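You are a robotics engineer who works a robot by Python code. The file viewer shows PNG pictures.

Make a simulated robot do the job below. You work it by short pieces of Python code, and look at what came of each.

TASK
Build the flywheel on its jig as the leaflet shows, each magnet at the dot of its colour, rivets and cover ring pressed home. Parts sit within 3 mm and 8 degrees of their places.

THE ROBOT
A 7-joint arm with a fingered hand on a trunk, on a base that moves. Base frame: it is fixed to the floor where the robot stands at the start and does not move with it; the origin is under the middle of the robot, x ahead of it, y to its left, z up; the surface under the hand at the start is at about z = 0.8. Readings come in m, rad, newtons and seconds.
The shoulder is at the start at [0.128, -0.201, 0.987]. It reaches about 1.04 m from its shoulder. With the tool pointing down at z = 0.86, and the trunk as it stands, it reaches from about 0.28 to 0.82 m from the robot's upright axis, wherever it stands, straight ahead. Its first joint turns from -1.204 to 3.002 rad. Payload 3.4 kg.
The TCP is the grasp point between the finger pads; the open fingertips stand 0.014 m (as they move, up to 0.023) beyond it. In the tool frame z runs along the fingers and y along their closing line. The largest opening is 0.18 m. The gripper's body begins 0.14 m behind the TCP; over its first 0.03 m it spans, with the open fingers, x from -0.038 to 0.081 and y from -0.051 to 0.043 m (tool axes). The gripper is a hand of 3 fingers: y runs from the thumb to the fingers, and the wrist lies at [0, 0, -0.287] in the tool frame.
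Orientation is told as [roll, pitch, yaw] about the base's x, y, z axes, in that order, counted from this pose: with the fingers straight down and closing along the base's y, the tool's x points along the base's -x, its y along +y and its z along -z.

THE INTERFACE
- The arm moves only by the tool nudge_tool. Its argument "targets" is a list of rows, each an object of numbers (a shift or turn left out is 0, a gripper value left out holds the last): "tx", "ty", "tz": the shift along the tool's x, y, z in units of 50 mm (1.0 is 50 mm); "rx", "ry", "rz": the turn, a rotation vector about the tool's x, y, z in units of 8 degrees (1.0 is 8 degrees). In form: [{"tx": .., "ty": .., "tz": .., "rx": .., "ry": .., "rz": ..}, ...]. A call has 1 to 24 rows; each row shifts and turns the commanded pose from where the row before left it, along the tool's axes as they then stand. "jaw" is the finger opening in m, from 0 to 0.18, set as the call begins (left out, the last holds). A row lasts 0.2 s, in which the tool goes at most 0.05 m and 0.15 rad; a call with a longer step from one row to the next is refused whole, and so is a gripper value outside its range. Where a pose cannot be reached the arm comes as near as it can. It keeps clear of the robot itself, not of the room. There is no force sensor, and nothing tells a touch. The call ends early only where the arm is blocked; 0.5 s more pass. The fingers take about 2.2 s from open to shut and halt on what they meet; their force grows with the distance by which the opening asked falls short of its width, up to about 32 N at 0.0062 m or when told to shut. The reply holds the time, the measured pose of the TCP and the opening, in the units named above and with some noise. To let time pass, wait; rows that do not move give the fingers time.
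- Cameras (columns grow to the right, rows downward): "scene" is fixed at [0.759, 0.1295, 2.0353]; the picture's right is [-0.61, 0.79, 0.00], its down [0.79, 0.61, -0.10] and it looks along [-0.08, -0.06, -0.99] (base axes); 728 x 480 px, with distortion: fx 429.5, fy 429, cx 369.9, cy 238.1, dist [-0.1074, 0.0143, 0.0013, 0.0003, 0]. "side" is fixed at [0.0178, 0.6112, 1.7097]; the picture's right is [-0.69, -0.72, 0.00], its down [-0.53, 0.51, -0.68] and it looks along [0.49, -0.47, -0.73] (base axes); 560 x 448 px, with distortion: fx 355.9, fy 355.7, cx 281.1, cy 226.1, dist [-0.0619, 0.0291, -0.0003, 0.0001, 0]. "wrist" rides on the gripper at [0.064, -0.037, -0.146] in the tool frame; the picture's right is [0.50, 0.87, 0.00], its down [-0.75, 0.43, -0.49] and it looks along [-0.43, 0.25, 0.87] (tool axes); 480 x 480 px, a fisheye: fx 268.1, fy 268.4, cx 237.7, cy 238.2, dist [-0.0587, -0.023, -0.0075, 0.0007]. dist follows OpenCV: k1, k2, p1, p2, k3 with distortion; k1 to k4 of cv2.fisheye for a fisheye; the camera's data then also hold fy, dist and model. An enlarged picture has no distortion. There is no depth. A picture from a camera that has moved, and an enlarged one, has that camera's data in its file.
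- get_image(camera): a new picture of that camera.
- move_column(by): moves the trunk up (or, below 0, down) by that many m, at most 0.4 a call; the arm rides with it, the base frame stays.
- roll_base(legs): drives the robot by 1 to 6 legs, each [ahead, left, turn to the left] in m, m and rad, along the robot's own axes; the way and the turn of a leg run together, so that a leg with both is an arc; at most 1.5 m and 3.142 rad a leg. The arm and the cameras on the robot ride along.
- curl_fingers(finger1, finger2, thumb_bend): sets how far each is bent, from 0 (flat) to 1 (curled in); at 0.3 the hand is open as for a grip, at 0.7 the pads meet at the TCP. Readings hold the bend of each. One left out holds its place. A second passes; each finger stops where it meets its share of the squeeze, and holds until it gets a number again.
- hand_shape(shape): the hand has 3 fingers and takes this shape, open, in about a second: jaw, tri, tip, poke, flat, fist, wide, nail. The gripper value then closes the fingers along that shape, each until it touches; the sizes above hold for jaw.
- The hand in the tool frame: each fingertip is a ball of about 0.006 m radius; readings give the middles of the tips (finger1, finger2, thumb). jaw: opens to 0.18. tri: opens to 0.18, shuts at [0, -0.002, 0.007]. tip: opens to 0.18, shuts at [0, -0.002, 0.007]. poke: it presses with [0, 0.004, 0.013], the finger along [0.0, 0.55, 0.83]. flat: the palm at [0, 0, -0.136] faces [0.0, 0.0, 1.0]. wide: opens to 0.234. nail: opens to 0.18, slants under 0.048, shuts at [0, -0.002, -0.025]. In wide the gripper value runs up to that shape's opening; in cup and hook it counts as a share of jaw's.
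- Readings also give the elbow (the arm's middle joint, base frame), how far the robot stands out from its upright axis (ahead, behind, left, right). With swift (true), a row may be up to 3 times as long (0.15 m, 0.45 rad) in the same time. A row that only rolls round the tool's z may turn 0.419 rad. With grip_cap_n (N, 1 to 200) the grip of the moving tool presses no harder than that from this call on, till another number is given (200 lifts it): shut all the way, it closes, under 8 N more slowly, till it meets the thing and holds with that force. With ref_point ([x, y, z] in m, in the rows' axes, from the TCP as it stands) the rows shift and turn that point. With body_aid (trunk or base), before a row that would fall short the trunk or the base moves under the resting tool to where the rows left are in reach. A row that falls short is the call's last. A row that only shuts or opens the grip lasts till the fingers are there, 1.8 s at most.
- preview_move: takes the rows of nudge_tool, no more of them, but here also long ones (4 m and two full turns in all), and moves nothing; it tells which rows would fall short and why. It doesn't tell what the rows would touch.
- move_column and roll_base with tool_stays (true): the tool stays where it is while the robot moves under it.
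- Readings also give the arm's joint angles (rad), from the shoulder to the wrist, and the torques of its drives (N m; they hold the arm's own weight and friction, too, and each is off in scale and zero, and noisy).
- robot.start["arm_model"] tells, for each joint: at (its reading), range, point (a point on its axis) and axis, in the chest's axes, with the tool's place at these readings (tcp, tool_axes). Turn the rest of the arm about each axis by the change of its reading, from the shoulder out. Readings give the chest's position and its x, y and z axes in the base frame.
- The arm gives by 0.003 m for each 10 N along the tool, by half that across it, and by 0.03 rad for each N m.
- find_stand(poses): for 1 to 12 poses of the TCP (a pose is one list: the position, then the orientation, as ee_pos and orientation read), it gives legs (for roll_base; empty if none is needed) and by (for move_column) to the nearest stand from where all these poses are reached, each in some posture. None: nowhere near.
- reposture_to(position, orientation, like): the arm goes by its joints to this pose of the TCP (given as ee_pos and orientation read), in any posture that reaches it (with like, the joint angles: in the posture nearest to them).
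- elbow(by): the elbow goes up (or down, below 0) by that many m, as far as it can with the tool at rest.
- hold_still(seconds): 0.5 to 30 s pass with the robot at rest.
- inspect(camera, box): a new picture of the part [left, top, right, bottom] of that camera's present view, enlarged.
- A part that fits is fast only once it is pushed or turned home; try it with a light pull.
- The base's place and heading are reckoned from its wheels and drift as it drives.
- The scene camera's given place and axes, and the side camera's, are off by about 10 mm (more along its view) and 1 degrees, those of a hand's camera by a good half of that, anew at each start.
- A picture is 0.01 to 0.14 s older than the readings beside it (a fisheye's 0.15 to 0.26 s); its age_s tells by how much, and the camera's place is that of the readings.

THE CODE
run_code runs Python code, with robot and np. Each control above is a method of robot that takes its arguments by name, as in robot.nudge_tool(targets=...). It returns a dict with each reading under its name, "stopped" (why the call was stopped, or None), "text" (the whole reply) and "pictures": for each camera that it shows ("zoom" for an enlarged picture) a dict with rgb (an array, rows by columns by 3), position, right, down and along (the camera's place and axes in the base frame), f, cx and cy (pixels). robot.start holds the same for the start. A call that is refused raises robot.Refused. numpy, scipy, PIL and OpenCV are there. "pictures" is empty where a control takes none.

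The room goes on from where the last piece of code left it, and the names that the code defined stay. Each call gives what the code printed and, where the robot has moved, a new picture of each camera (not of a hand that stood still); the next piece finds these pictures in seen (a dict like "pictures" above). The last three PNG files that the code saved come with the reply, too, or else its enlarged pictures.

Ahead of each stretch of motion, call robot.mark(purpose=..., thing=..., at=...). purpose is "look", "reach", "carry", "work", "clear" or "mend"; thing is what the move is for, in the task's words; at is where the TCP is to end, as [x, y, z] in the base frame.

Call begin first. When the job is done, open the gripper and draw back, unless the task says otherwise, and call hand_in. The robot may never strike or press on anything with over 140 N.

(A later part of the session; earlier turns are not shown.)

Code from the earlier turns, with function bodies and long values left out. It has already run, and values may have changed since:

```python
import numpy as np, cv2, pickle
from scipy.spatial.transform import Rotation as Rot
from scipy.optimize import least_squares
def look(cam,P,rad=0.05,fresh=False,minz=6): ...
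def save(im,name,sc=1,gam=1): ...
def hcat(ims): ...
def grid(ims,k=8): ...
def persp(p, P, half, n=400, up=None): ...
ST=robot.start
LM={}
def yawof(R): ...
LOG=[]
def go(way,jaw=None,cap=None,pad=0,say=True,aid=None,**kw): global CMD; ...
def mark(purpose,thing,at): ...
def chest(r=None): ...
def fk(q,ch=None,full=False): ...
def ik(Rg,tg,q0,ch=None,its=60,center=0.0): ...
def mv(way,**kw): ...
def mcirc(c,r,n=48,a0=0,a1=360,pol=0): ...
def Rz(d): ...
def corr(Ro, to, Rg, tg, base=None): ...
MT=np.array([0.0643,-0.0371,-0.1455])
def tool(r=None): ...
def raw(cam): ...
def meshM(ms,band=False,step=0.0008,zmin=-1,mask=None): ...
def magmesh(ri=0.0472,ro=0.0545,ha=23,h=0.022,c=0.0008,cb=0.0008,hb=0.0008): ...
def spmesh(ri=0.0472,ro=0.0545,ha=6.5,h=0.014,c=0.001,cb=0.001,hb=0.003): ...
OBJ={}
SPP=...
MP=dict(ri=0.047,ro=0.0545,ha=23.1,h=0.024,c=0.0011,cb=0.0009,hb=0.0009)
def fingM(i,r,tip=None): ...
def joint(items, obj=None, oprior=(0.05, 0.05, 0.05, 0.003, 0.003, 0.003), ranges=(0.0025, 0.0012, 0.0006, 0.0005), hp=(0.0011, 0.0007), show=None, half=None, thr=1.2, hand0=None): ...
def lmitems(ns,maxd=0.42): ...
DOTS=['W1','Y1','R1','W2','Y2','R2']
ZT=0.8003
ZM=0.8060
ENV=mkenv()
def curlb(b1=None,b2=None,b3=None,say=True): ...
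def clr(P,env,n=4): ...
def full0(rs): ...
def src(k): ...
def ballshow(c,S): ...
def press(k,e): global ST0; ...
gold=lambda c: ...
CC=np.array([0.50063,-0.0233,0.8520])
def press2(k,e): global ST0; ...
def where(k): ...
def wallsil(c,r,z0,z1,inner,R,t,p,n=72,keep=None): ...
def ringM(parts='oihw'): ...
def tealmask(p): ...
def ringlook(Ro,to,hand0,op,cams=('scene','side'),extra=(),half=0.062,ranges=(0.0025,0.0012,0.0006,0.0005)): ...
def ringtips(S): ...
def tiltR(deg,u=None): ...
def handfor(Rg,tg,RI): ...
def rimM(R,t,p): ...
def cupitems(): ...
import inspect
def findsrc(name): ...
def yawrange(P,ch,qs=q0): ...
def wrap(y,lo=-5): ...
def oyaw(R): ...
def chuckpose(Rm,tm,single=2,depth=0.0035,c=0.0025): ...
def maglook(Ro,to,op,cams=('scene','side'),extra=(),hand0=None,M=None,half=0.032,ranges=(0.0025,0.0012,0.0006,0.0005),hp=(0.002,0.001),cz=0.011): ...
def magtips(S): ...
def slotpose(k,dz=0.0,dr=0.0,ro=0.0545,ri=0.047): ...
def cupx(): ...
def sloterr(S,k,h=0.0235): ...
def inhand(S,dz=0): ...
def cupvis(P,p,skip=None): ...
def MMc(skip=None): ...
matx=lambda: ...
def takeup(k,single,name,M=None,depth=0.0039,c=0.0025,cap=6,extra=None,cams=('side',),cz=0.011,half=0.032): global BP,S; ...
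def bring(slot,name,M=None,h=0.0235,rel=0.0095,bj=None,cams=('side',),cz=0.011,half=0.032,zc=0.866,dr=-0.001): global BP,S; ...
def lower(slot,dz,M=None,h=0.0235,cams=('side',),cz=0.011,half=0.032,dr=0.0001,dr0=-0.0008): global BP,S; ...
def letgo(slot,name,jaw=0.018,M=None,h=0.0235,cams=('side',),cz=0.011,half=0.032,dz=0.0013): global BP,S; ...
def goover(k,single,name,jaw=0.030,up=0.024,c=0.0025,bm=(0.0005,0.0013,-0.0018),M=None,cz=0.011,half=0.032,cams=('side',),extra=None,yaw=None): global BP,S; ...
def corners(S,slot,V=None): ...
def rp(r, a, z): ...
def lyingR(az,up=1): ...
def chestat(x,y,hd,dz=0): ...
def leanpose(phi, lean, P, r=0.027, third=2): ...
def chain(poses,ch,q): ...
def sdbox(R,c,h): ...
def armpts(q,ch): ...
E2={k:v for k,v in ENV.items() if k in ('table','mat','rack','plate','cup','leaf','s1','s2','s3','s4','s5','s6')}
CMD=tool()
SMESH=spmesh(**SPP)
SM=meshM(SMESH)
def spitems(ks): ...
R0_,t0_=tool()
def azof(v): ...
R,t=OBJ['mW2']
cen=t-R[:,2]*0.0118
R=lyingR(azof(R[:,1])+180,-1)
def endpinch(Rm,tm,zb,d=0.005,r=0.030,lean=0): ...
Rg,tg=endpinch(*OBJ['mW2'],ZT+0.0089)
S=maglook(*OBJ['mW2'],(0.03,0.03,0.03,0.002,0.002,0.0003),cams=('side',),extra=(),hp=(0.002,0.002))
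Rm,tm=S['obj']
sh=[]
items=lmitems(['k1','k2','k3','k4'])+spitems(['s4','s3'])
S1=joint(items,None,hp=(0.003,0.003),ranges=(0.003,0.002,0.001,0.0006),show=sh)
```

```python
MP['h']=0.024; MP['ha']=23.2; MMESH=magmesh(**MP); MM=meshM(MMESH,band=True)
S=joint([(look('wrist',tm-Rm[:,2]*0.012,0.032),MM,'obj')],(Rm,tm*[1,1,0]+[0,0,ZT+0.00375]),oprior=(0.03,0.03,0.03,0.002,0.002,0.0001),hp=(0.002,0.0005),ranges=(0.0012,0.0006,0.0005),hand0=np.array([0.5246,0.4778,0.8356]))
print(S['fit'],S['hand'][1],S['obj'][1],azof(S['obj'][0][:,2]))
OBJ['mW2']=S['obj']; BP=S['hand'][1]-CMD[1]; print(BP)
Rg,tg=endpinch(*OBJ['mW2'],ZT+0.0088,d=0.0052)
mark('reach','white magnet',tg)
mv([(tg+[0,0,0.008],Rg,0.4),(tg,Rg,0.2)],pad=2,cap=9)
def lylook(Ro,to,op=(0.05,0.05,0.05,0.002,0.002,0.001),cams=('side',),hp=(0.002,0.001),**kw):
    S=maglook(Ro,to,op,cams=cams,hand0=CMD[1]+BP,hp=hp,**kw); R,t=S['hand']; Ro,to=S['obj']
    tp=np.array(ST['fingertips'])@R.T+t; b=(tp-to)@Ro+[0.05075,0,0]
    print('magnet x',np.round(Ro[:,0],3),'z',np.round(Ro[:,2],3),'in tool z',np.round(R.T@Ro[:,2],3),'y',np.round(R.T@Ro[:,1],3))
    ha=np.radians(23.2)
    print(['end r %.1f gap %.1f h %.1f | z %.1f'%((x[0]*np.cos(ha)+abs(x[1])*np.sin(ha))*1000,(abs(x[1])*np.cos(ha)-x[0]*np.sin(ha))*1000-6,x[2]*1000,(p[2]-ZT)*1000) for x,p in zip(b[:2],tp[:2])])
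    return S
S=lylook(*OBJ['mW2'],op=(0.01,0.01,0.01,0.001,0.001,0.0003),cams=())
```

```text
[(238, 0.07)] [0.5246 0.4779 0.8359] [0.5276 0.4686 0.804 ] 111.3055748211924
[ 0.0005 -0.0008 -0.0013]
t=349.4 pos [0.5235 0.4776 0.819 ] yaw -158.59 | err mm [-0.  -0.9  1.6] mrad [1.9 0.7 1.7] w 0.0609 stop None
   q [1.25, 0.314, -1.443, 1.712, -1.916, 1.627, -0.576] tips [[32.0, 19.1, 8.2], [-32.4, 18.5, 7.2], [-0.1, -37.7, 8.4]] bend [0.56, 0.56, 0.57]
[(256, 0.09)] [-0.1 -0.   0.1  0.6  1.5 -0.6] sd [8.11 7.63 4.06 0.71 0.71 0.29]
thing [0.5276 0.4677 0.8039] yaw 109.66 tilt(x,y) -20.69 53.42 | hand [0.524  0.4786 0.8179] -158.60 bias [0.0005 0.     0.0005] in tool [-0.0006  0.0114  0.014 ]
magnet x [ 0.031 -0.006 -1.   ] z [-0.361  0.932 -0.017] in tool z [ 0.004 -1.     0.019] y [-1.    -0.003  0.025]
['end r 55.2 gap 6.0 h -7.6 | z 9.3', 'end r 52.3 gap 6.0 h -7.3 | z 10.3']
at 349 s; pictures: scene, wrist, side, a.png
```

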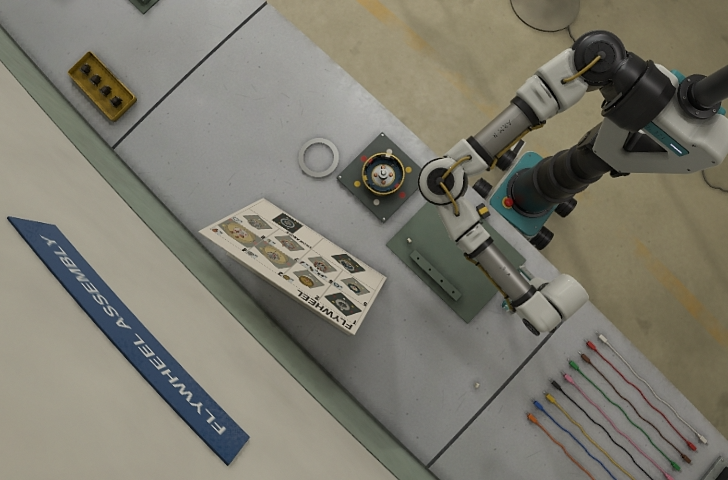

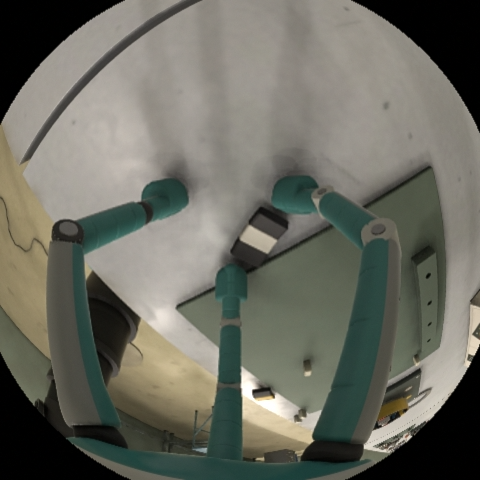

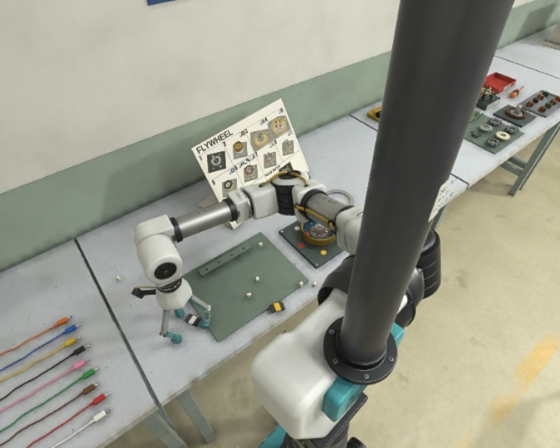

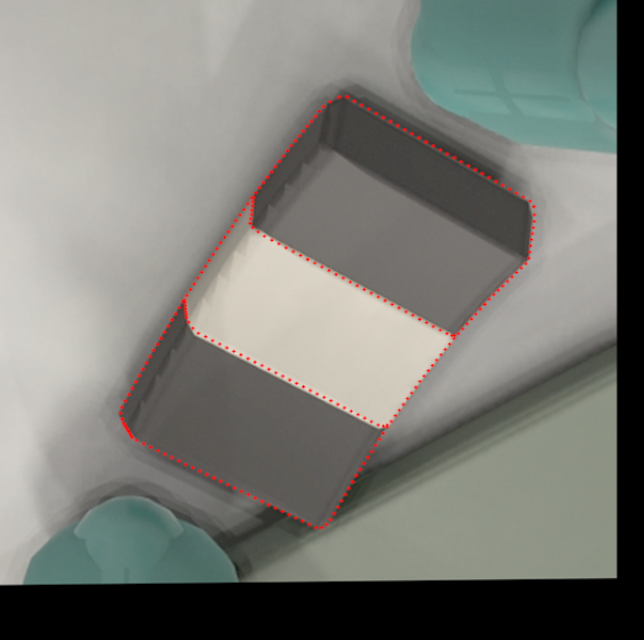

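```python
BP=S['hand'][1]-CMD[1]
ez=S['obj'][0][:,2]*[1,1,0]
go([(CMD[1]-0.0016*ez+[0,0,-0.0009],CMD[0],0.1)],pad=0,say=False)
curlb(0.68,0.68)
S=lylook(*S['obj'],op=(0.05,0.05,0.05,0.002,0.002,0.001),cams=())
```

```text
t=351.7 pos [0.5239 0.4774 0.8182] yaw -158.59 | err mm [-0.2  0.4  1.7] mrad [1.9 0.7 1.7] w 0.0398 stop None
   q [1.248, 0.318, -1.445, 1.714, -1.916, 1.627, -0.578] tips [[24.2, 12.2, 8.4], [-24.6, 12.5, 10.1], [-0.1, -37.7, 8.4]] bend [0.61, 0.6, 0.57]
[(196, 0.07)] [-0.  -0.1  0.   0.4  0.3 -1.2] sd [14.9  16.47  5.25  0.9   0.91  0.75]
thing [0.5276 0.4698 0.8042] yaw 111.51 tilt(x,y) -20.23 53.60 | hand [0.5246 0.4765 0.8167] -158.59 bias [ 0.0005 -0.0005  0.0002] in tool [0.0004 0.0074 0.0125]
magnet x [-0.009 -0.017 -1.   ] z [-0.353  0.936 -0.012] in tool z [ 0.013 -1.     0.015] y [-1.    -0.013 -0.015]
['end r 52.0 gap -2.4 h -4.6 | z 7.9', 'end r 54.7 gap -2.3 h -5.5 | z 6.2']
at 352 s; pictures: scene, wrist, side, a.png
```

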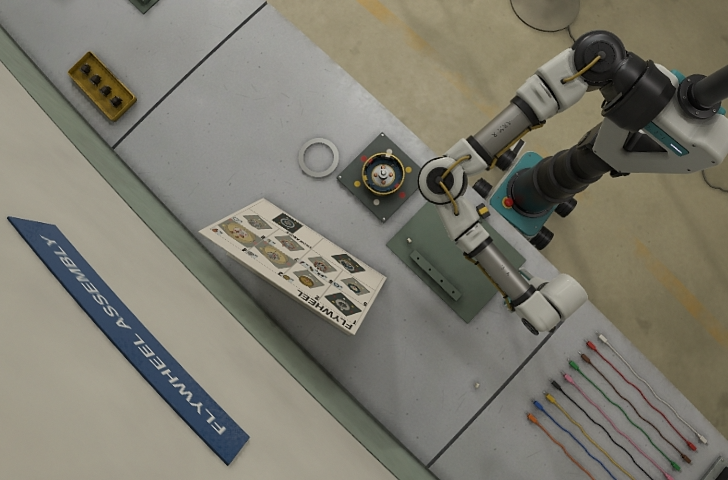

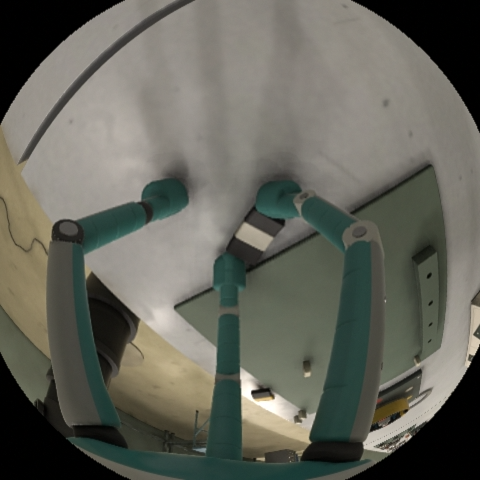

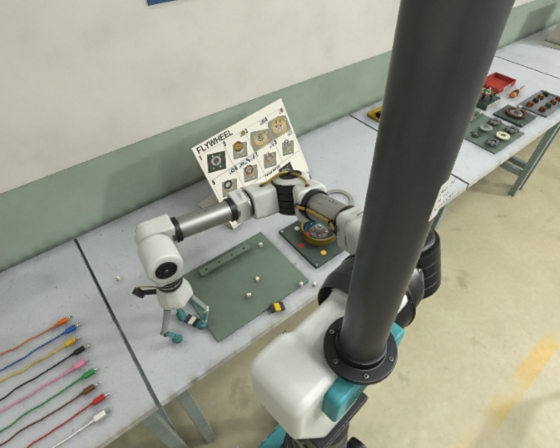

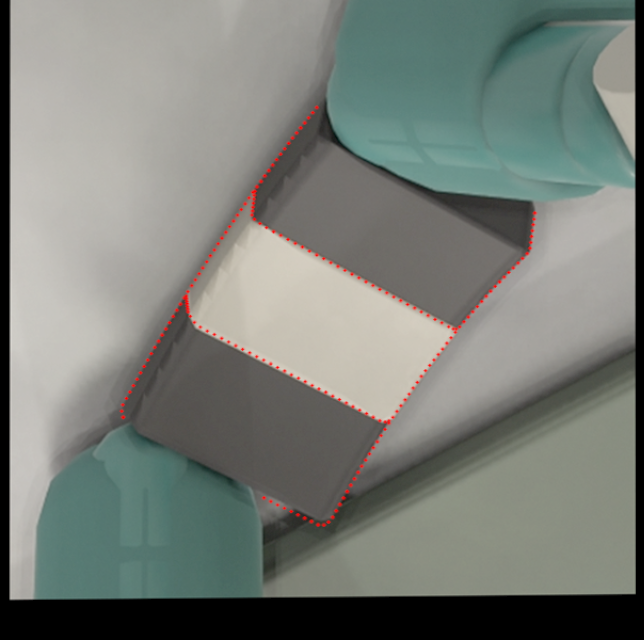

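```python
BP=S['hand'][1]-CMD[1]
mark('carry','white magnet',[0.56,0.41,0.84])
go([(CMD[1]+[0,0,0.008],CMD[0],0.17),(CMD[1]+[0,0,0.027],CMD[0],0.3)],pad=2)
S=lylook(*inhand(S),op=(0.1,0.1,0.1,0.003,0.003,0.003),cams=('side',),ranges=(0.004,0.0025,0.0012,0.0006))
```

```text
t=352.9 pos [0.524  0.4774 0.8449] yaw -158.65 | err mm [-0.1  0.4  1.4] mrad [3.7 1.5 0.7] w 0.0401 stop None
   q [1.281, 0.314, -1.421, 1.731, -1.88, 1.66, -0.564] tips [[24.2, 12.2, 8.4], [-24.6, 12.5, 10.1], [-0.1, -37.7, 8.4]] bend [0.61, 0.6, 0.57]
[(198, 0.05), (194, 0.2)] [-0.1  0.1  0.2  0.3  0.7 -0.9] sd [11.8   9.98  4.24  0.51  0.18  0.88]
thing [0.5276 0.471  0.8314] yaw 109.27 tilt(x,y) -20.02 53.42 | hand [0.5245 0.4771 0.8436] -158.64 bias [0.0005 0.0001 0.0002] in tool [0.0007 0.0068 0.0122]
magnet x [-0.012  0.096 -0.995] z [-0.349  0.932  0.094] in tool z [ 0.014 -0.996 -0.09 ] y [-1.    -0.016  0.022]
['end r 52.6 gap -2.8 h -4.7 | z 34.9', 'end r 53.7 gap -1.6 h -5.8 | z 33.2']
at 353 s; pictures: scene, wrist, side, a.png
```

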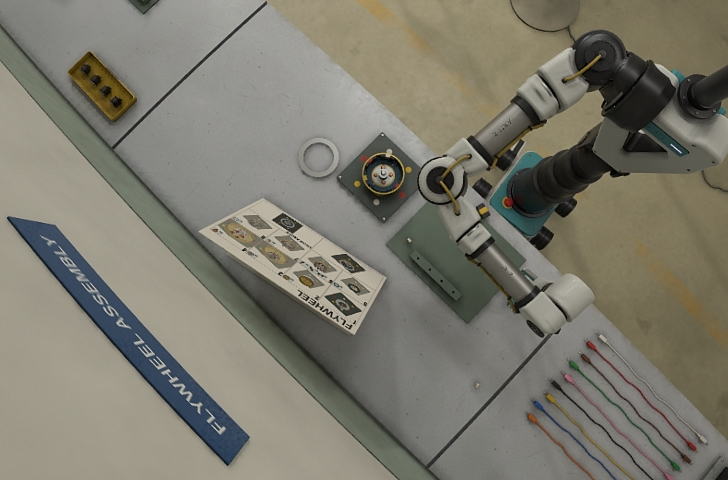

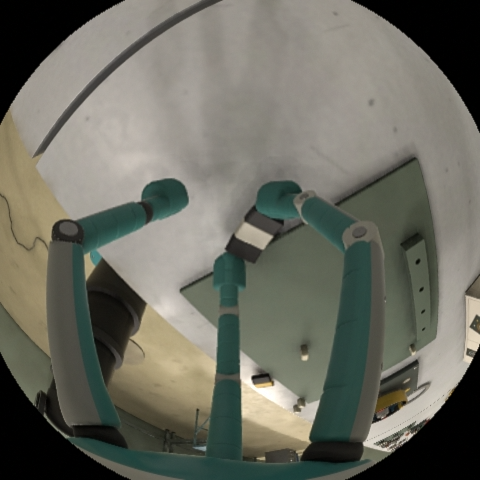

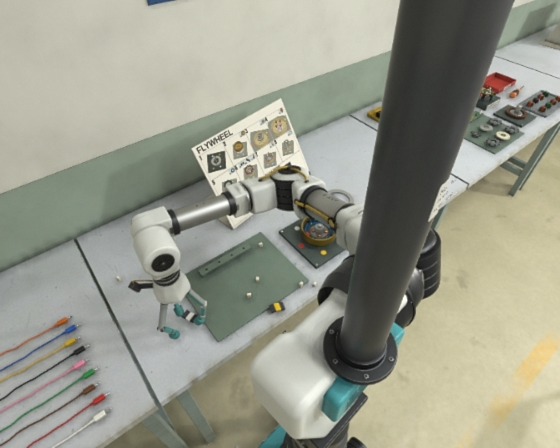

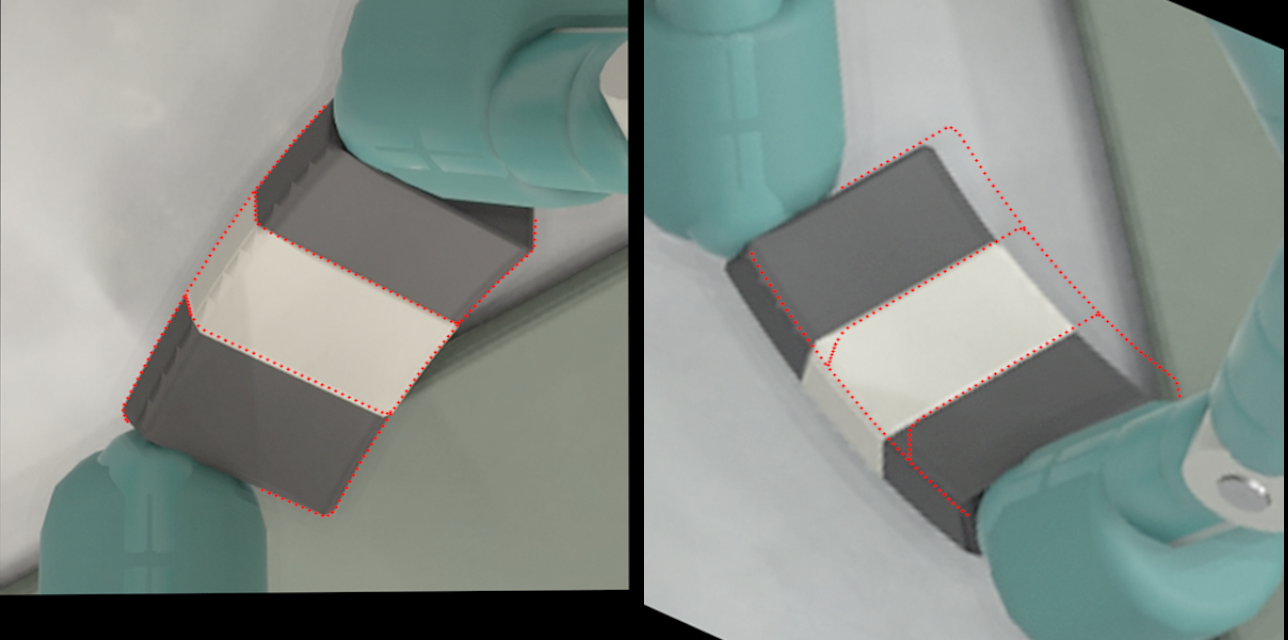

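```python
S=lylook(S['obj'][0],S['obj'][1]+[0,0.002,-0.001],op=(0.1,0.1,0.1,0.003,0.003,0.003),cams=('side',),hp=(0.002,0.003),ranges=(0.003,0.002,0.0012,0.0006))
ch=chest(); qn=np.array(ST['joint angles'])
H27=full0([0.027,0.027,0.037])[::2]
for P,phi in [((0.56,0.41),65),((0.56,0.41),75),((0.575,0.41),72),((0.57,0.42),80),((0.60,0.52),70),((0.56,0.52),90),((0.56,0.52),105),((0.59,0.55),90)]:
    z=(ZM if ENV['mat'](np.array([[*P,0.804]]))[0]<0 else ZT)+0.019; q=qn
    for f in np.linspace(0.1,1,10):
        R,t=leanpose(111+(phi-111)*f,76*f,[*P,z]); q,e,m=ik(R,t,q,ch,center=0.0,its=30)
    A,el=armpts(q,ch); print(P,phi,'z%.3f e%.0f m%.2f/j%d'%(z,e*1000,m.min(),m.argmin()+1),clr(np.vstack([H27@R.T+t,A]),E2,4),np.round(el,2),'mat edge',round(float(ENV['mat'](np.array([[*P,0.79]]))[0])*1000))
```

```text
[(199, 0.04), (196, 0.11)] [ 0.  -0.1 -0.3 -0.5  3.6 -1.6] sd [11.43  9.4   3.73  1.02  0.3   1.74]
thing [0.5269 0.474  0.831 ] yaw 109.12 tilt(x,y) -19.98 53.43 | hand [0.5237 0.48   0.8429] -158.67 bias [-0.0004  0.003  -0.0005] in tool [0.0008 0.0068 0.0119]
magnet x [-0.011  0.097 -0.995] z [-0.349  0.932  0.095] in tool z [ 0.014 -0.996 -0.09 ] y [-1.    -0.017  0.024]
['end r 52.8 gap -3.0 h -4.7 | z 34.2', 'end r 53.8 gap -1.6 h -5.9 | z 32.5']
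(0.56, 0.41) 65 z0.825 e0 m0.65/j4 [(6.6, 'mat'), (12.3, 'table'), (15.6, 's4'), (18.1, 's2')] [ 0.16 -0.06  0.96] mat edge 0
(0.56, 0.41) 75 z0.825 e0 m0.76/j4 [(6.6, 'mat'), (12.3, 'table'), (16.3, 's4'), (16.5, 's3')] [ 0.19 -0.06  0.96] mat edge 0
(0.575, 0.41) 72 z0.825 e0 m0.76/j4 [(6.6, 'mat'), (12.3, 'rack'), (12.3, 'table'), (17.5, 's3')] [ 0.19 -0.06  0.96] mat edge 0
(0.57, 0.42) 80 z0.825 e0 m0.85/j4 [(6.6, 'mat'), (8.6, 'rack'), (12.3, 'table'), (23.0, 's3')] [ 0.22 -0.05  0.96] mat edge 0
(0.6, 0.52) 70 z0.819 e0 m0.84/j4 [(4.3, 's3'), (4.6, 'mat'), (6.6, 'table'), (18.0, 's4')] [0.23 0.02 0.91] mat edge 90
(0.56, 0.52) 90 z0.819 e0 m0.97/j2 [(6.6, 'mat'), (6.6, 'table'), (21.7, 's3'), (26.3, 'rack')] [0.27 0.03 0.92] mat edge 85
(0.56, 0.52) 105 z0.819 e0 m0.79/j6 [(2.5, 'mat'), (6.2, 'rack'), (6.6, 'table'), (54.9, 's5')] [0.33 0.06 0.94] mat edge 85
(0.59, 0.55) 90 z0.819 e0 m0.86/j2 [(6.6, 'table'), (13.7, 'rack'), (19.0, 'mat'), (38.5, 's3')] [0.3  0.06 0.92] mat edge 118
at 353 s; pictures: a.png
```

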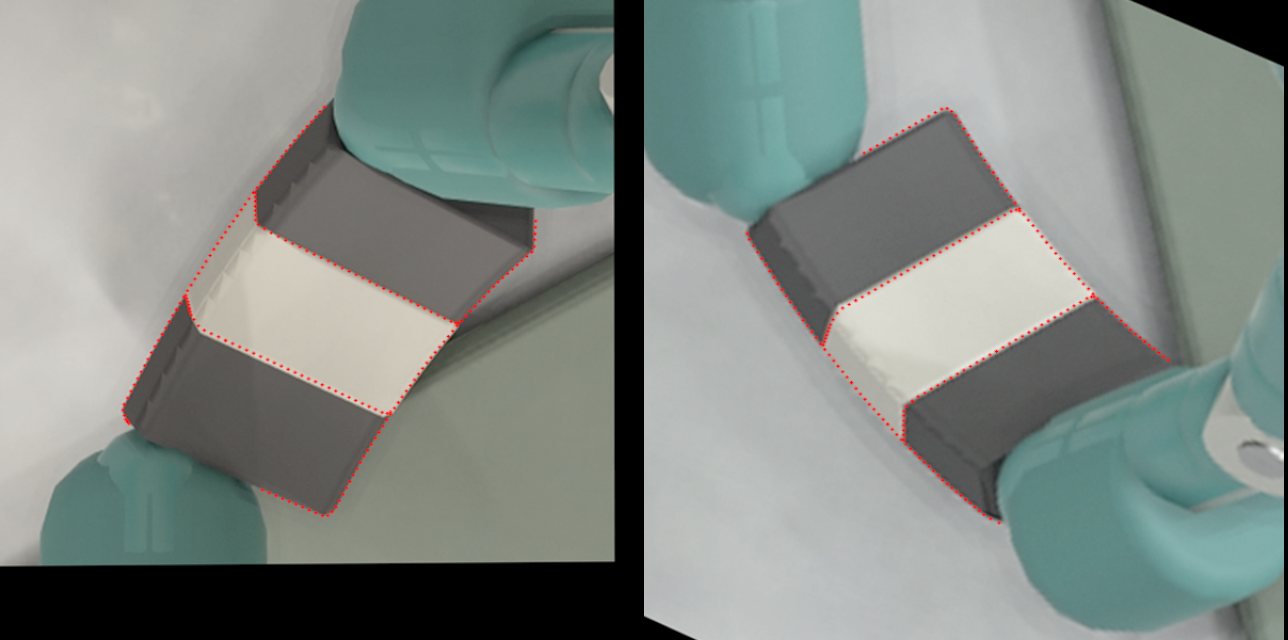

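```python
BP=np.array([0.0,0.0015,-0.0005]); RI=S['RI']
PL=np.array([0.56,0.405,ZM+0.019]); Pn=CMD[1]+BP+CMD[0]@np.array([0,0.0135,0.007])
way=[]
for f in (0.25,0.5,0.75,1.0):
    P=Pn+(PL+[0,0,0.032]-Pn)*f+[0,0,0.012*np.sin(np.pi*f)]
    R,t=leanpose(111.3+(70-111.3)*f,76*f,P); way.append((t,R))
mark('carry','white magnet',leanpose(70,76,PL)[1])
mv(way,pad=3,w=0.12)
print(ST['elbow'])
S=lylook(*inhand(S),op=(0.1,0.1,0.1,0.003,0.003,0.003),cams=('scene',),hp=(0.003,0.002),ranges=(0.004,0.0025,0.0012,0.0006),extra=lambda:lmitems(['k1','k2','k3','k4']))
A,el=armpts(np.array(ST['joint angles']),chest()); R,t=S['hand']; print(clr(np.vstack([H27@R.T+t,A]),E2,5))
```

```text
t=356.5 pos [0.5589 0.4    0.8725] yaw 159.94 | err mm [ 0.1 -0.2  0.2] mrad [5.  0.3 0.5] w 0.0401 stop None
   q [0.126, 0.888, -0.675, 1.89, -0.974, 0.527, -1.559] tips [[23.2, 12.8, 8.5], [-24.6, 12.5, 10.1], [-0.1, -37.7, 8.4]] bend [0.61, 0.6, 0.57]
[0.1787, -0.0739, 0.9755]
[(197, 0.05), (147, 0.13)] [ 0.5  0.2 -0.3  2.2  6.1  0.7] sd [9.89 5.52 8.92 0.29 0.43 1.6 ]
thing [0.5651 0.4151 0.8625] yaw 70.04 tilt(x,y) 6.21 11.42 | hand [0.5609 0.4051 0.8728] 159.96 bias [0.0022 0.005  0.0005] in tool [0.0005 0.0075 0.0129]
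magnet x [ 0.329  0.917 -0.224] z [0.108 0.199 0.974] in tool z [ 0.032 -0.999 -0.013] y [-0.999 -0.032 -0.004]
['end r 51.4 gap -3.2 h -4.6 | z 58.0', 'end r 53.9 gap -2.0 h -5.8 | z 58.0']
[(39.5, 'mat'), (42.4, 'rack'), (45.2, 'table'), (45.8, 's4'), (47.4, 's3')]
at 357 s; pictures: scene, wrist, side, a.png
```

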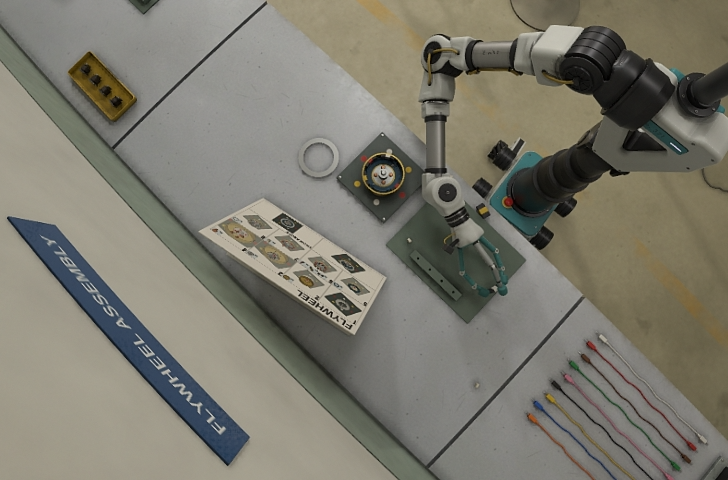

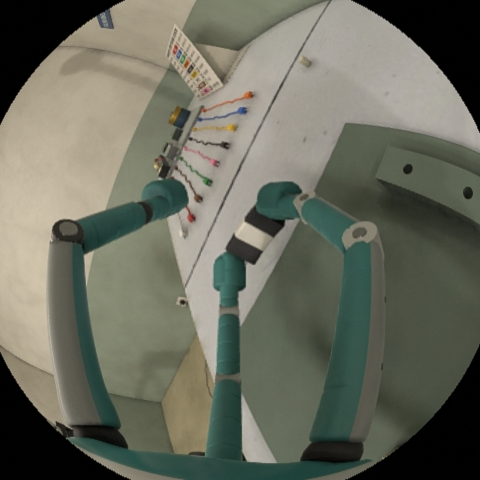

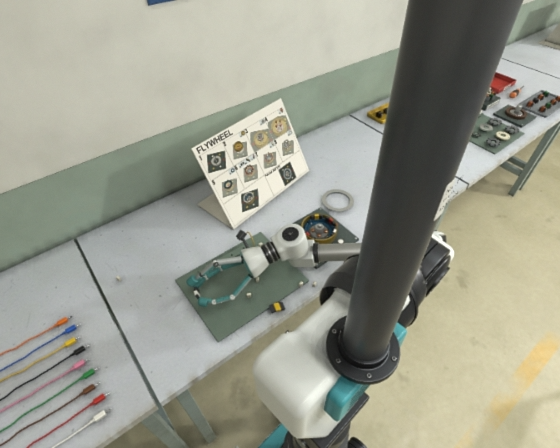

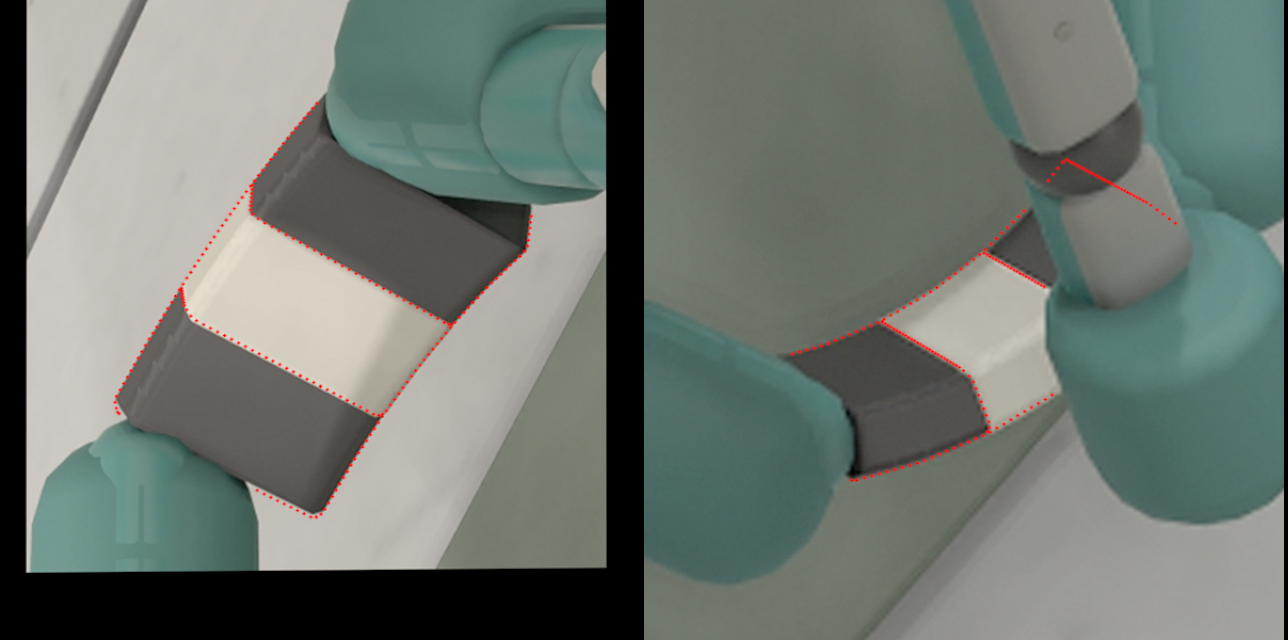

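```python
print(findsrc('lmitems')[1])
def holeitems(ks): return [(look('wrist',LM[k],0.008),mcirc(0.00335,0,30) if 0 else HOLEM,(np.eye(3),LM[k]),0.0002) for k in ks]
S=lylook(*S['obj'],op=(0.1,0.1,0.1,0.003,0.003,0.003),cams=('scene','side'),hp=(0.003,0.004),ranges=(0.003,0.002,0.0012,0.0006))
```

```text
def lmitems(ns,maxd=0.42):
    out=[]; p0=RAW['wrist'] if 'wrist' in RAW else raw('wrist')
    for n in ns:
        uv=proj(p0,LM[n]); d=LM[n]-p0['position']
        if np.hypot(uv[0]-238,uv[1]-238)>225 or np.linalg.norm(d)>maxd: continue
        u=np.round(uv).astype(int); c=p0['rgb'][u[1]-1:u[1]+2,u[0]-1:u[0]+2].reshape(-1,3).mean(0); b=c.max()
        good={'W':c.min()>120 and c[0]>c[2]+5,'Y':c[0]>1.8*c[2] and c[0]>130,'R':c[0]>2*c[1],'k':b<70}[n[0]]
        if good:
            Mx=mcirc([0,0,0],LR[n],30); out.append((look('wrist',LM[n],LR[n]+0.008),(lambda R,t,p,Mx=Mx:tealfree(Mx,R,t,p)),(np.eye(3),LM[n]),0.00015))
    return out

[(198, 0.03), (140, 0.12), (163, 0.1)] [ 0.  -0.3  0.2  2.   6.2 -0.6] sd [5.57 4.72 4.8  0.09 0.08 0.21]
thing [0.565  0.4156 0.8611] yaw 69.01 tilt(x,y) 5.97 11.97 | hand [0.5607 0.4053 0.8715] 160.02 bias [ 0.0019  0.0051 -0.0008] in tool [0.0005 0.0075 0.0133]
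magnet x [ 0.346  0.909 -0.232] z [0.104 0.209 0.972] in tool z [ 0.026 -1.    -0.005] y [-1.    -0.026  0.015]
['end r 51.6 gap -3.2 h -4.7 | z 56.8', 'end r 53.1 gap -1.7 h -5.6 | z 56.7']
at 357 s; pictures: a.png
```

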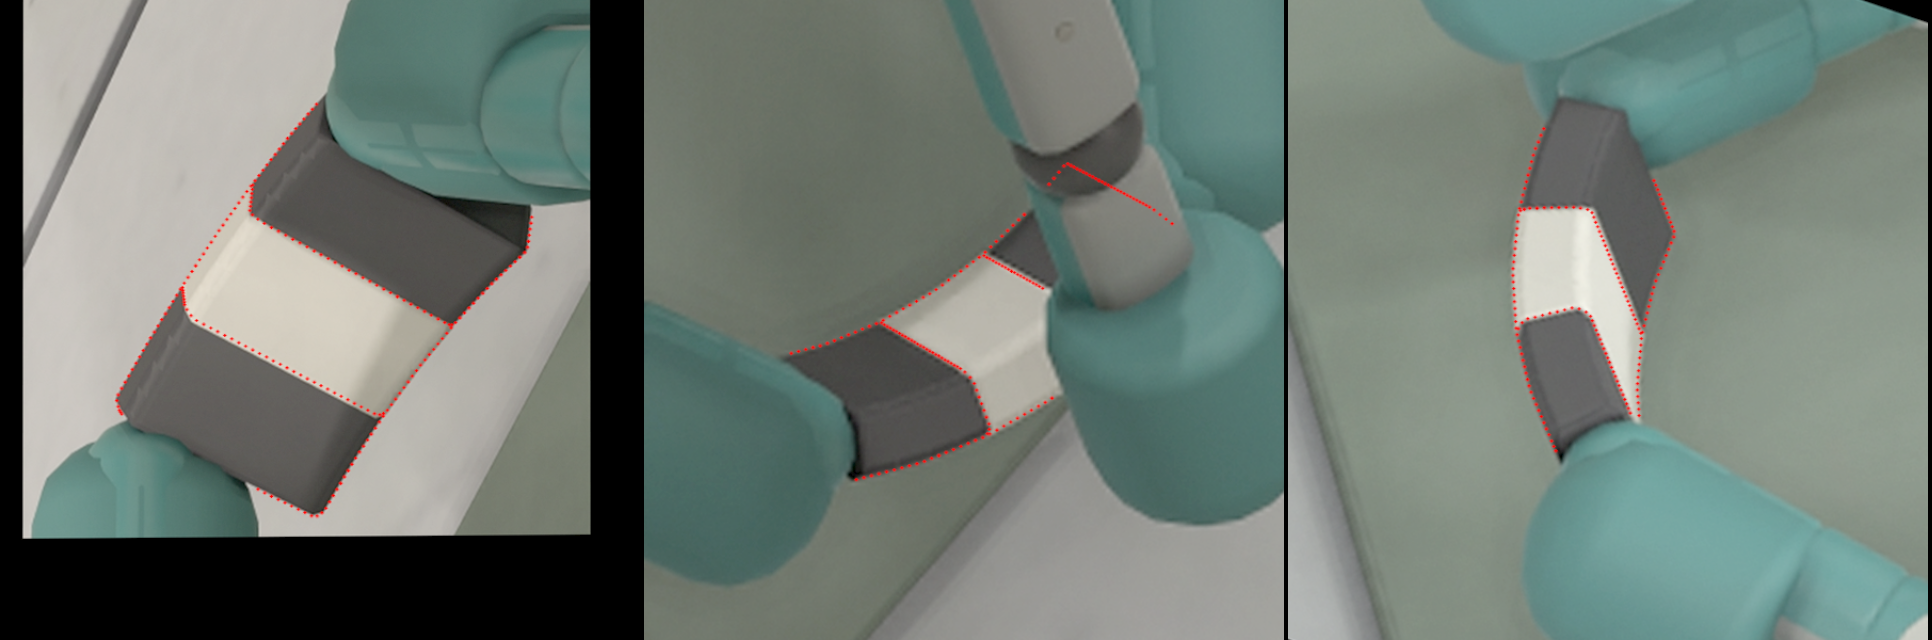

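```python
BP=S['hand'][1]-CMD[1]; Ro,to=S['obj']
Rt=Rz(69.5)@Rot.from_euler('y',10.8,degrees=True).as_matrix()
zlow=(MMESH['V']@Rt.T)[:,2].min()
tt=np.array([0.563,0.411,ZM-zlow-0.0008])
w=corr(Ro,to,Rt,tt); R,t=w[1],w[0]+BP
q,e,m=ik(R,w[0],np.array(ST['joint angles']),chest()); A,el=armpts(q,chest())
c=clr(np.vstack([H27@R.T+t,A+BP]),E2,5); print(c,el)
assert c[0][0]>2
ST0=dict(ST)
go([(w[0]+[0,0,0.010],w[1],0.3),(w[0],w[1],0.1)],pad=3,rnd=0.003)
S=lylook(*inhand(S),op=(0.1,0.1,0.1,0.003,0.003,0.003),cams=('scene','side'),hp=(0.003,0.002),ranges=(0.003,0.002,0.0012,0.0006))
print('lowest',(MMESH['V']@S['obj'][0].T+S['obj'][1])[:,2].min()-ZM,ST['elbow'])
```

```text
[(3.0, 'mat'), (8.7, 's4'), (8.7, 'table'), (9.3, 's3'), (24.0, 's2')] [ 0.1573 -0.0518  0.9464]
t=358.2 pos [0.5591 0.3935 0.8515] yaw 162.64 | err mm [ 2.5 -1.7 11.5] mrad [  2.7 -21.8   0.6] w 0.0401 stop None
   q [0.047, 0.805, -0.599, 1.798, -0.909, 0.614, -1.752] tips [[23.2, 12.8, 8.5], [-24.6, 12.5, 10.1], [-0.1, -37.7, 8.4]] bend [0.61, 0.6, 0.57]
[(190, 0.04), (148, 0.12), (139, 0.23)] [ 0.   0.2 -0.2 -0.5  8.1 -9.9] sd [6.4  4.79 5.81 0.1  0.1  0.27]
thing [0.5629 0.4111 0.8316] yaw 70.55 tilt(x,y) 3.04 9.94 | hand [0.5583 0.4008 0.8414] 162.54 bias [0.0017 0.0056 0.0014] in tool [0.0005 0.0075 0.0129]
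magnet x [ 0.328  0.927 -0.181] z [0.053 0.174 0.983] in tool z [ 0.033 -0.999 -0.007] y [-0.999 -0.033 -0.007]
['end r 51.4 gap -3.2 h -4.5 | z 27.9', 'end r 54.0 gap -2.0 h -5.9 | z 25.9']
lowest 0.0015069199504311737 [0.1591, -0.049, 0.9489]
at 358 s; pictures: scene, wrist, side, a.png
```

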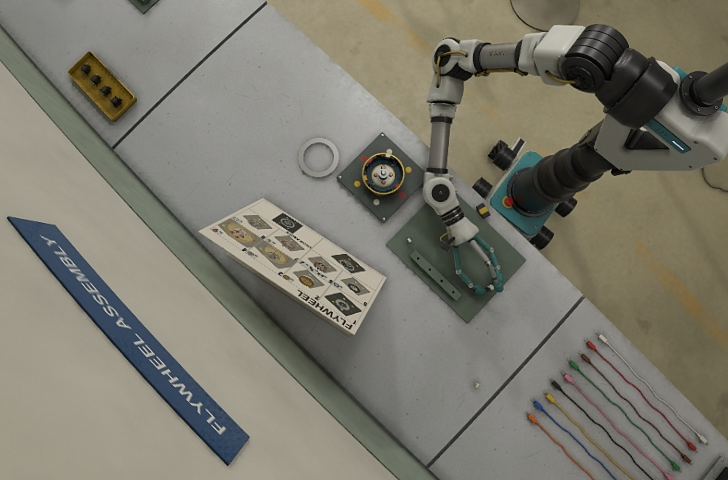

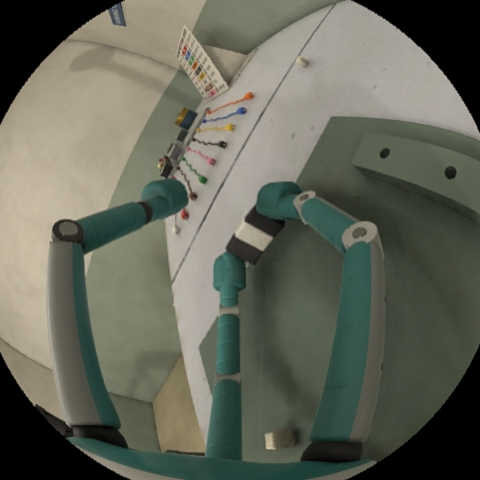

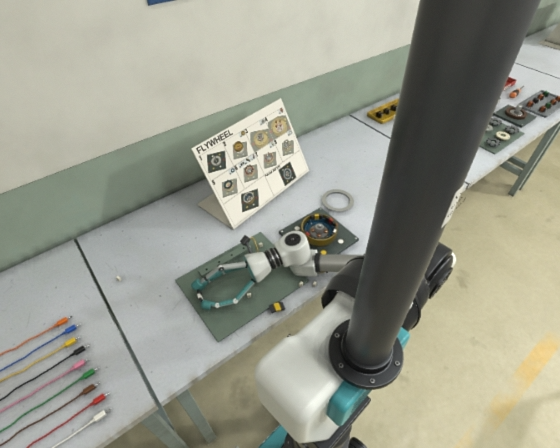

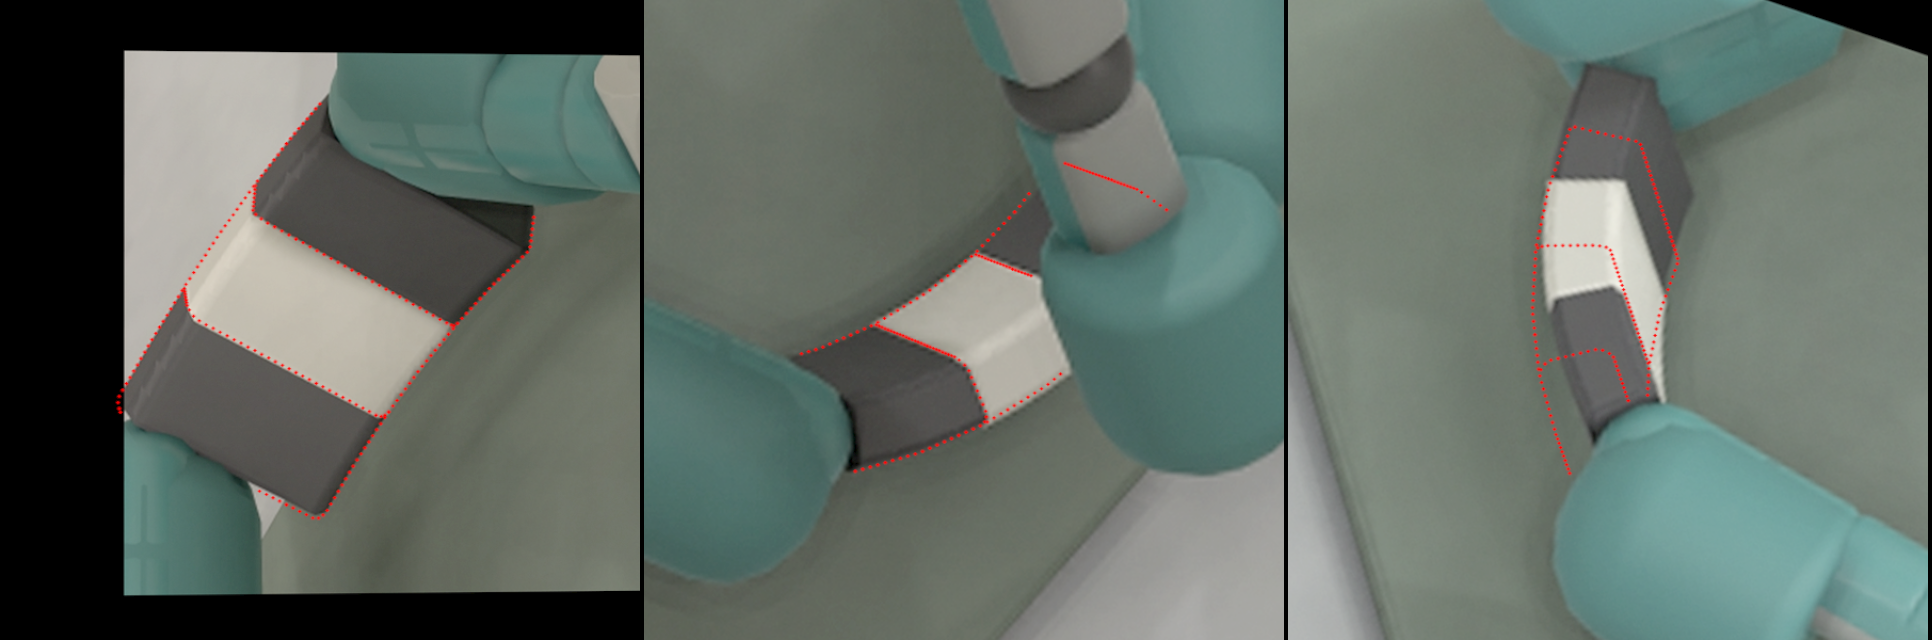

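```python
print(ST['text'][-900:]); print(ST0['joint torques'],ST['joint torques']); print(ST0['joint angles'],ST['joint angles'])
R,t=tool(); q=np.array(ST['joint angles']); Rf,tf,P,A=fk(q,chest(),True); print(np.round(P,3),tf)
qc,e,m=ik(CMD[0],CMD[1],q,chest()); print('dq to cmd',np.round(qc-q,3),m)
for c in ('scene','side','wrist'): raw(c)
c0=t-R[:,2]*0.2
save(hcat([persp(look(c,c0,0.25),c0,0.25,950,up=[0,0,1] if c=='side' else None)['rgb'] for c in ('scene','side')]),'a.png',gam=0.7)
```

```text
clock: 358.2
ee_pos: [0.5591, 0.3935, 0.8515]
orientation: [-1.382, 0.043, 2.803]
gripper_width: 0.0401
shape: fingers
bend: [0.61, 0.6, 0.57]
fingertips: [[0.0232, 0.0128, 0.0085], [-0.0246, 0.0125, 0.0101], [-0.0001, -0.0377, 0.0084]]
joint angles: [0.047, 0.805, -0.599, 1.798, -0.909, 0.614, -1.752]
joint torques: [-11.9, -1.09, -11.33, -6.3, 0.61, 0.29, 0.14]
elbow: [0.1591, -0.049, 0.9489]
joints allow a turn about the tool's z of: [6.283, -1.396]
trunk travel left (down, up): [-0.336, 0.206]
robot x, y, heading: [0.0969, 0.4133, -0.001]
stands out: [0.504, 0.268, 0.256, 0.555]
chest position: [0.1072, 0.4097, 1.2306]
chest axes: [[0.9991, 0.0021, -0.0414], [-0.0019, 1.0, 0.0028], [0.0414, -0.0027, 0.9991]]
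[9.14, 9.36, 6.89, 6.75, 0.51, 0.07, -0.05] [-11.9, -1.09, -11.33, -6.3, 0.61, 0.29, 0.14]
[0.126, 0.888, -0.675, 1.89, -0.974, 0.527, -1.559] [0.047, 0.805, -0.599, 1.798, -0.909, 0.614, -1.752]
[[ 0.122  0.288  1.229]
 [ 0.122  0.213  1.23 ]
 [ 0.123  0.13   1.15 ]
 [ 0.152 -0.052  0.95 ]
 [ 0.25  -0.01   0.899]
 [ 0.457  0.13   0.908]
 [ 0.476  0.181  0.897]] [0.5542 0.3946 0.8526]
dq to cmd [ 0.01  -0.017 -0.012 -0.037  0.007  0.017 -0.002] [1.2088 1.1899 1.9542 0.7526 1.9607 1.3758 1.2477]
at 358 s; pictures: a.png
```

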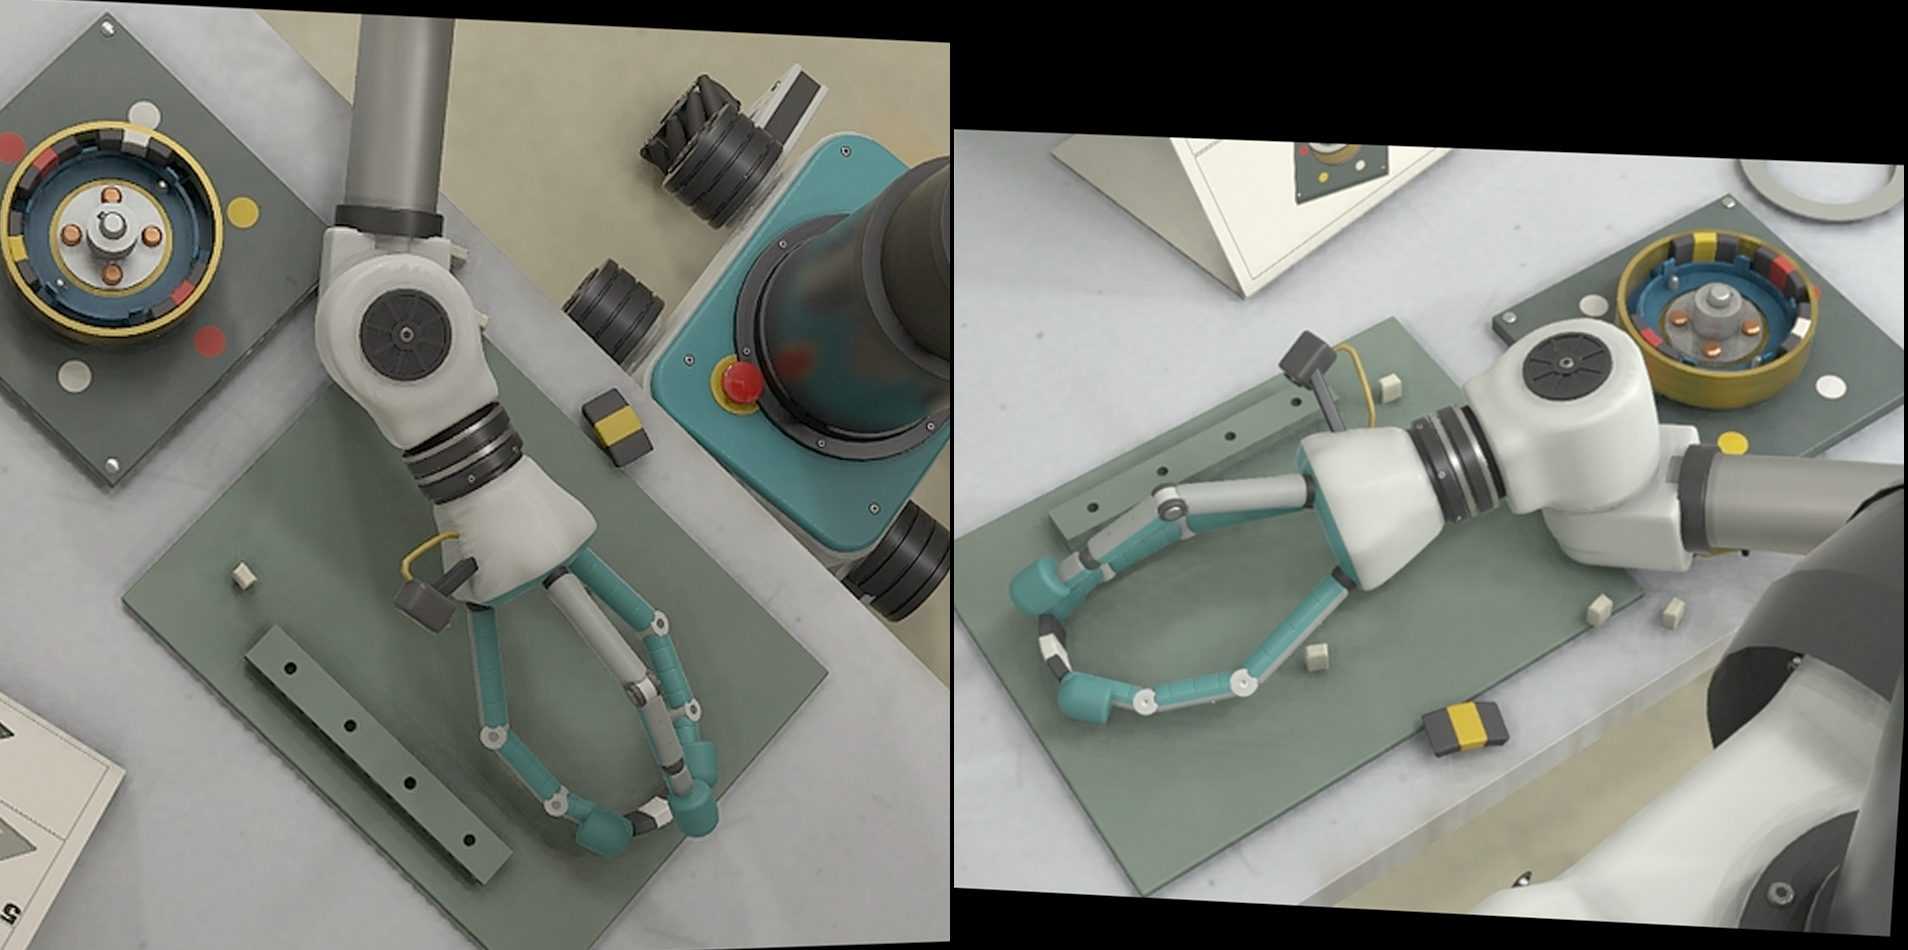

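```python
dT=np.array(ST['joint torques'])-np.array(ST0['joint torques'])
def rs(x):
    p=np.array([x[0],x[1],ZM]); F=x[2:5]; return np.r_[[-(np.cross(A[i],p-P[i])@F)-dT[i] for i in range(5)],0.05*F[:2],(x[:2]-[0.45,0.12])*10]
o=least_squares(rs,[0.45,0.12,0,0,50]); print(o.x,np.round(o.fun,1),'axis6',A[5],'axis5',A[4])
w6=P[5]+A[5]*((t-R[:,2]*0.287-P[5])@A[5]); print('wrist',t-R[:,2]*0.287)
# postures with other elbow heights for the same tool pose
def swivel(q,Rg,tg,ch,steps,sg=1):
    out=[]
    for s in range(steps):
        Rr,tt_,Pp,Aa=fk(q,ch,True); Jm=np.vstack([np.cross(Aa,tt_-Pp).T,Aa.T]); n=np.linalg.svd(Jm)[2][-1]
        e1=fk(q+0.01*n,ch,True)[2][3][2]-Pp[3][2]; q,e,m=ik(Rg,tg,q+0.12*n*np.sign(e1)*sg,ch); Rr,tt_,Pp,Aa=fk(q,ch,True); out.append((q,e,m,Pp,Aa))
    return out
for qq,e,m,Pp,Aa in swivel(q,R,t,chest(),16)[::2]: print(np.round(qq,2),'e%.0f m%.2f'%(e*1000,m.min()),'elbow',np.round(Pp[3],2),'ax6',np.round(Aa[5],2))
```

```text
[  0.4561   0.1342   2.5009 -13.3566  60.0619] [-0.1 -0.   0.1 -0.   0.   0.1 -0.7  0.1  0.1] axis6 [0.1896 0.1342 0.9727] axis5 [ 0.8069  0.5432 -0.2322]
wrist [0.4633 0.1284 0.9053]
[ 0.09  0.83 -0.66  1.79 -0.83  0.59 -1.8 ] e0 m0.73 elbow [ 0.16 -0.06  0.96] ax6 [0.24 0.11 0.96]
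[ 0.15  0.89 -0.78  1.81 -0.69  0.52 -1.91] e0 m0.71 elbow [ 0.17 -0.07  0.97] ax6 [0.33 0.07 0.94]
[ 0.21  0.94 -0.89  1.83 -0.54  0.47 -2.02] e0 m0.68 elbow [ 0.18 -0.08  0.99] ax6 [0.43 0.03 0.9 ]
[ 0.28  0.98 -1.    1.86 -0.39  0.42 -2.15] e0 m0.66 elbow [ 0.2  -0.09  1.  ] ax6 [ 0.53 -0.02  0.85]
[ 0.35  1.01 -1.1   1.89 -0.24  0.39 -2.27] e0 m0.63 elbow [ 0.21 -0.1   1.02] ax6 [ 0.63 -0.07  0.78]
[ 0.42  1.04 -1.21  1.92 -0.09  0.36 -2.4 ] e0 m0.60 elbow [ 0.22 -0.1   1.03] ax6 [ 0.71 -0.12  0.69]
[ 0.49  1.06 -1.3   1.95  0.06  0.34 -2.54] e0 m0.47 elbow [ 0.22 -0.11  1.04] ax6 [ 0.79 -0.16  0.59]
[ 0.57  1.08 -1.4   1.98  0.21  0.33 -2.67] e0 m0.33 elbow [ 0.23 -0.11  1.05] ax6 [ 0.85 -0.21  0.49]
at 358 s; pictures: none, as the robot has not moved
```

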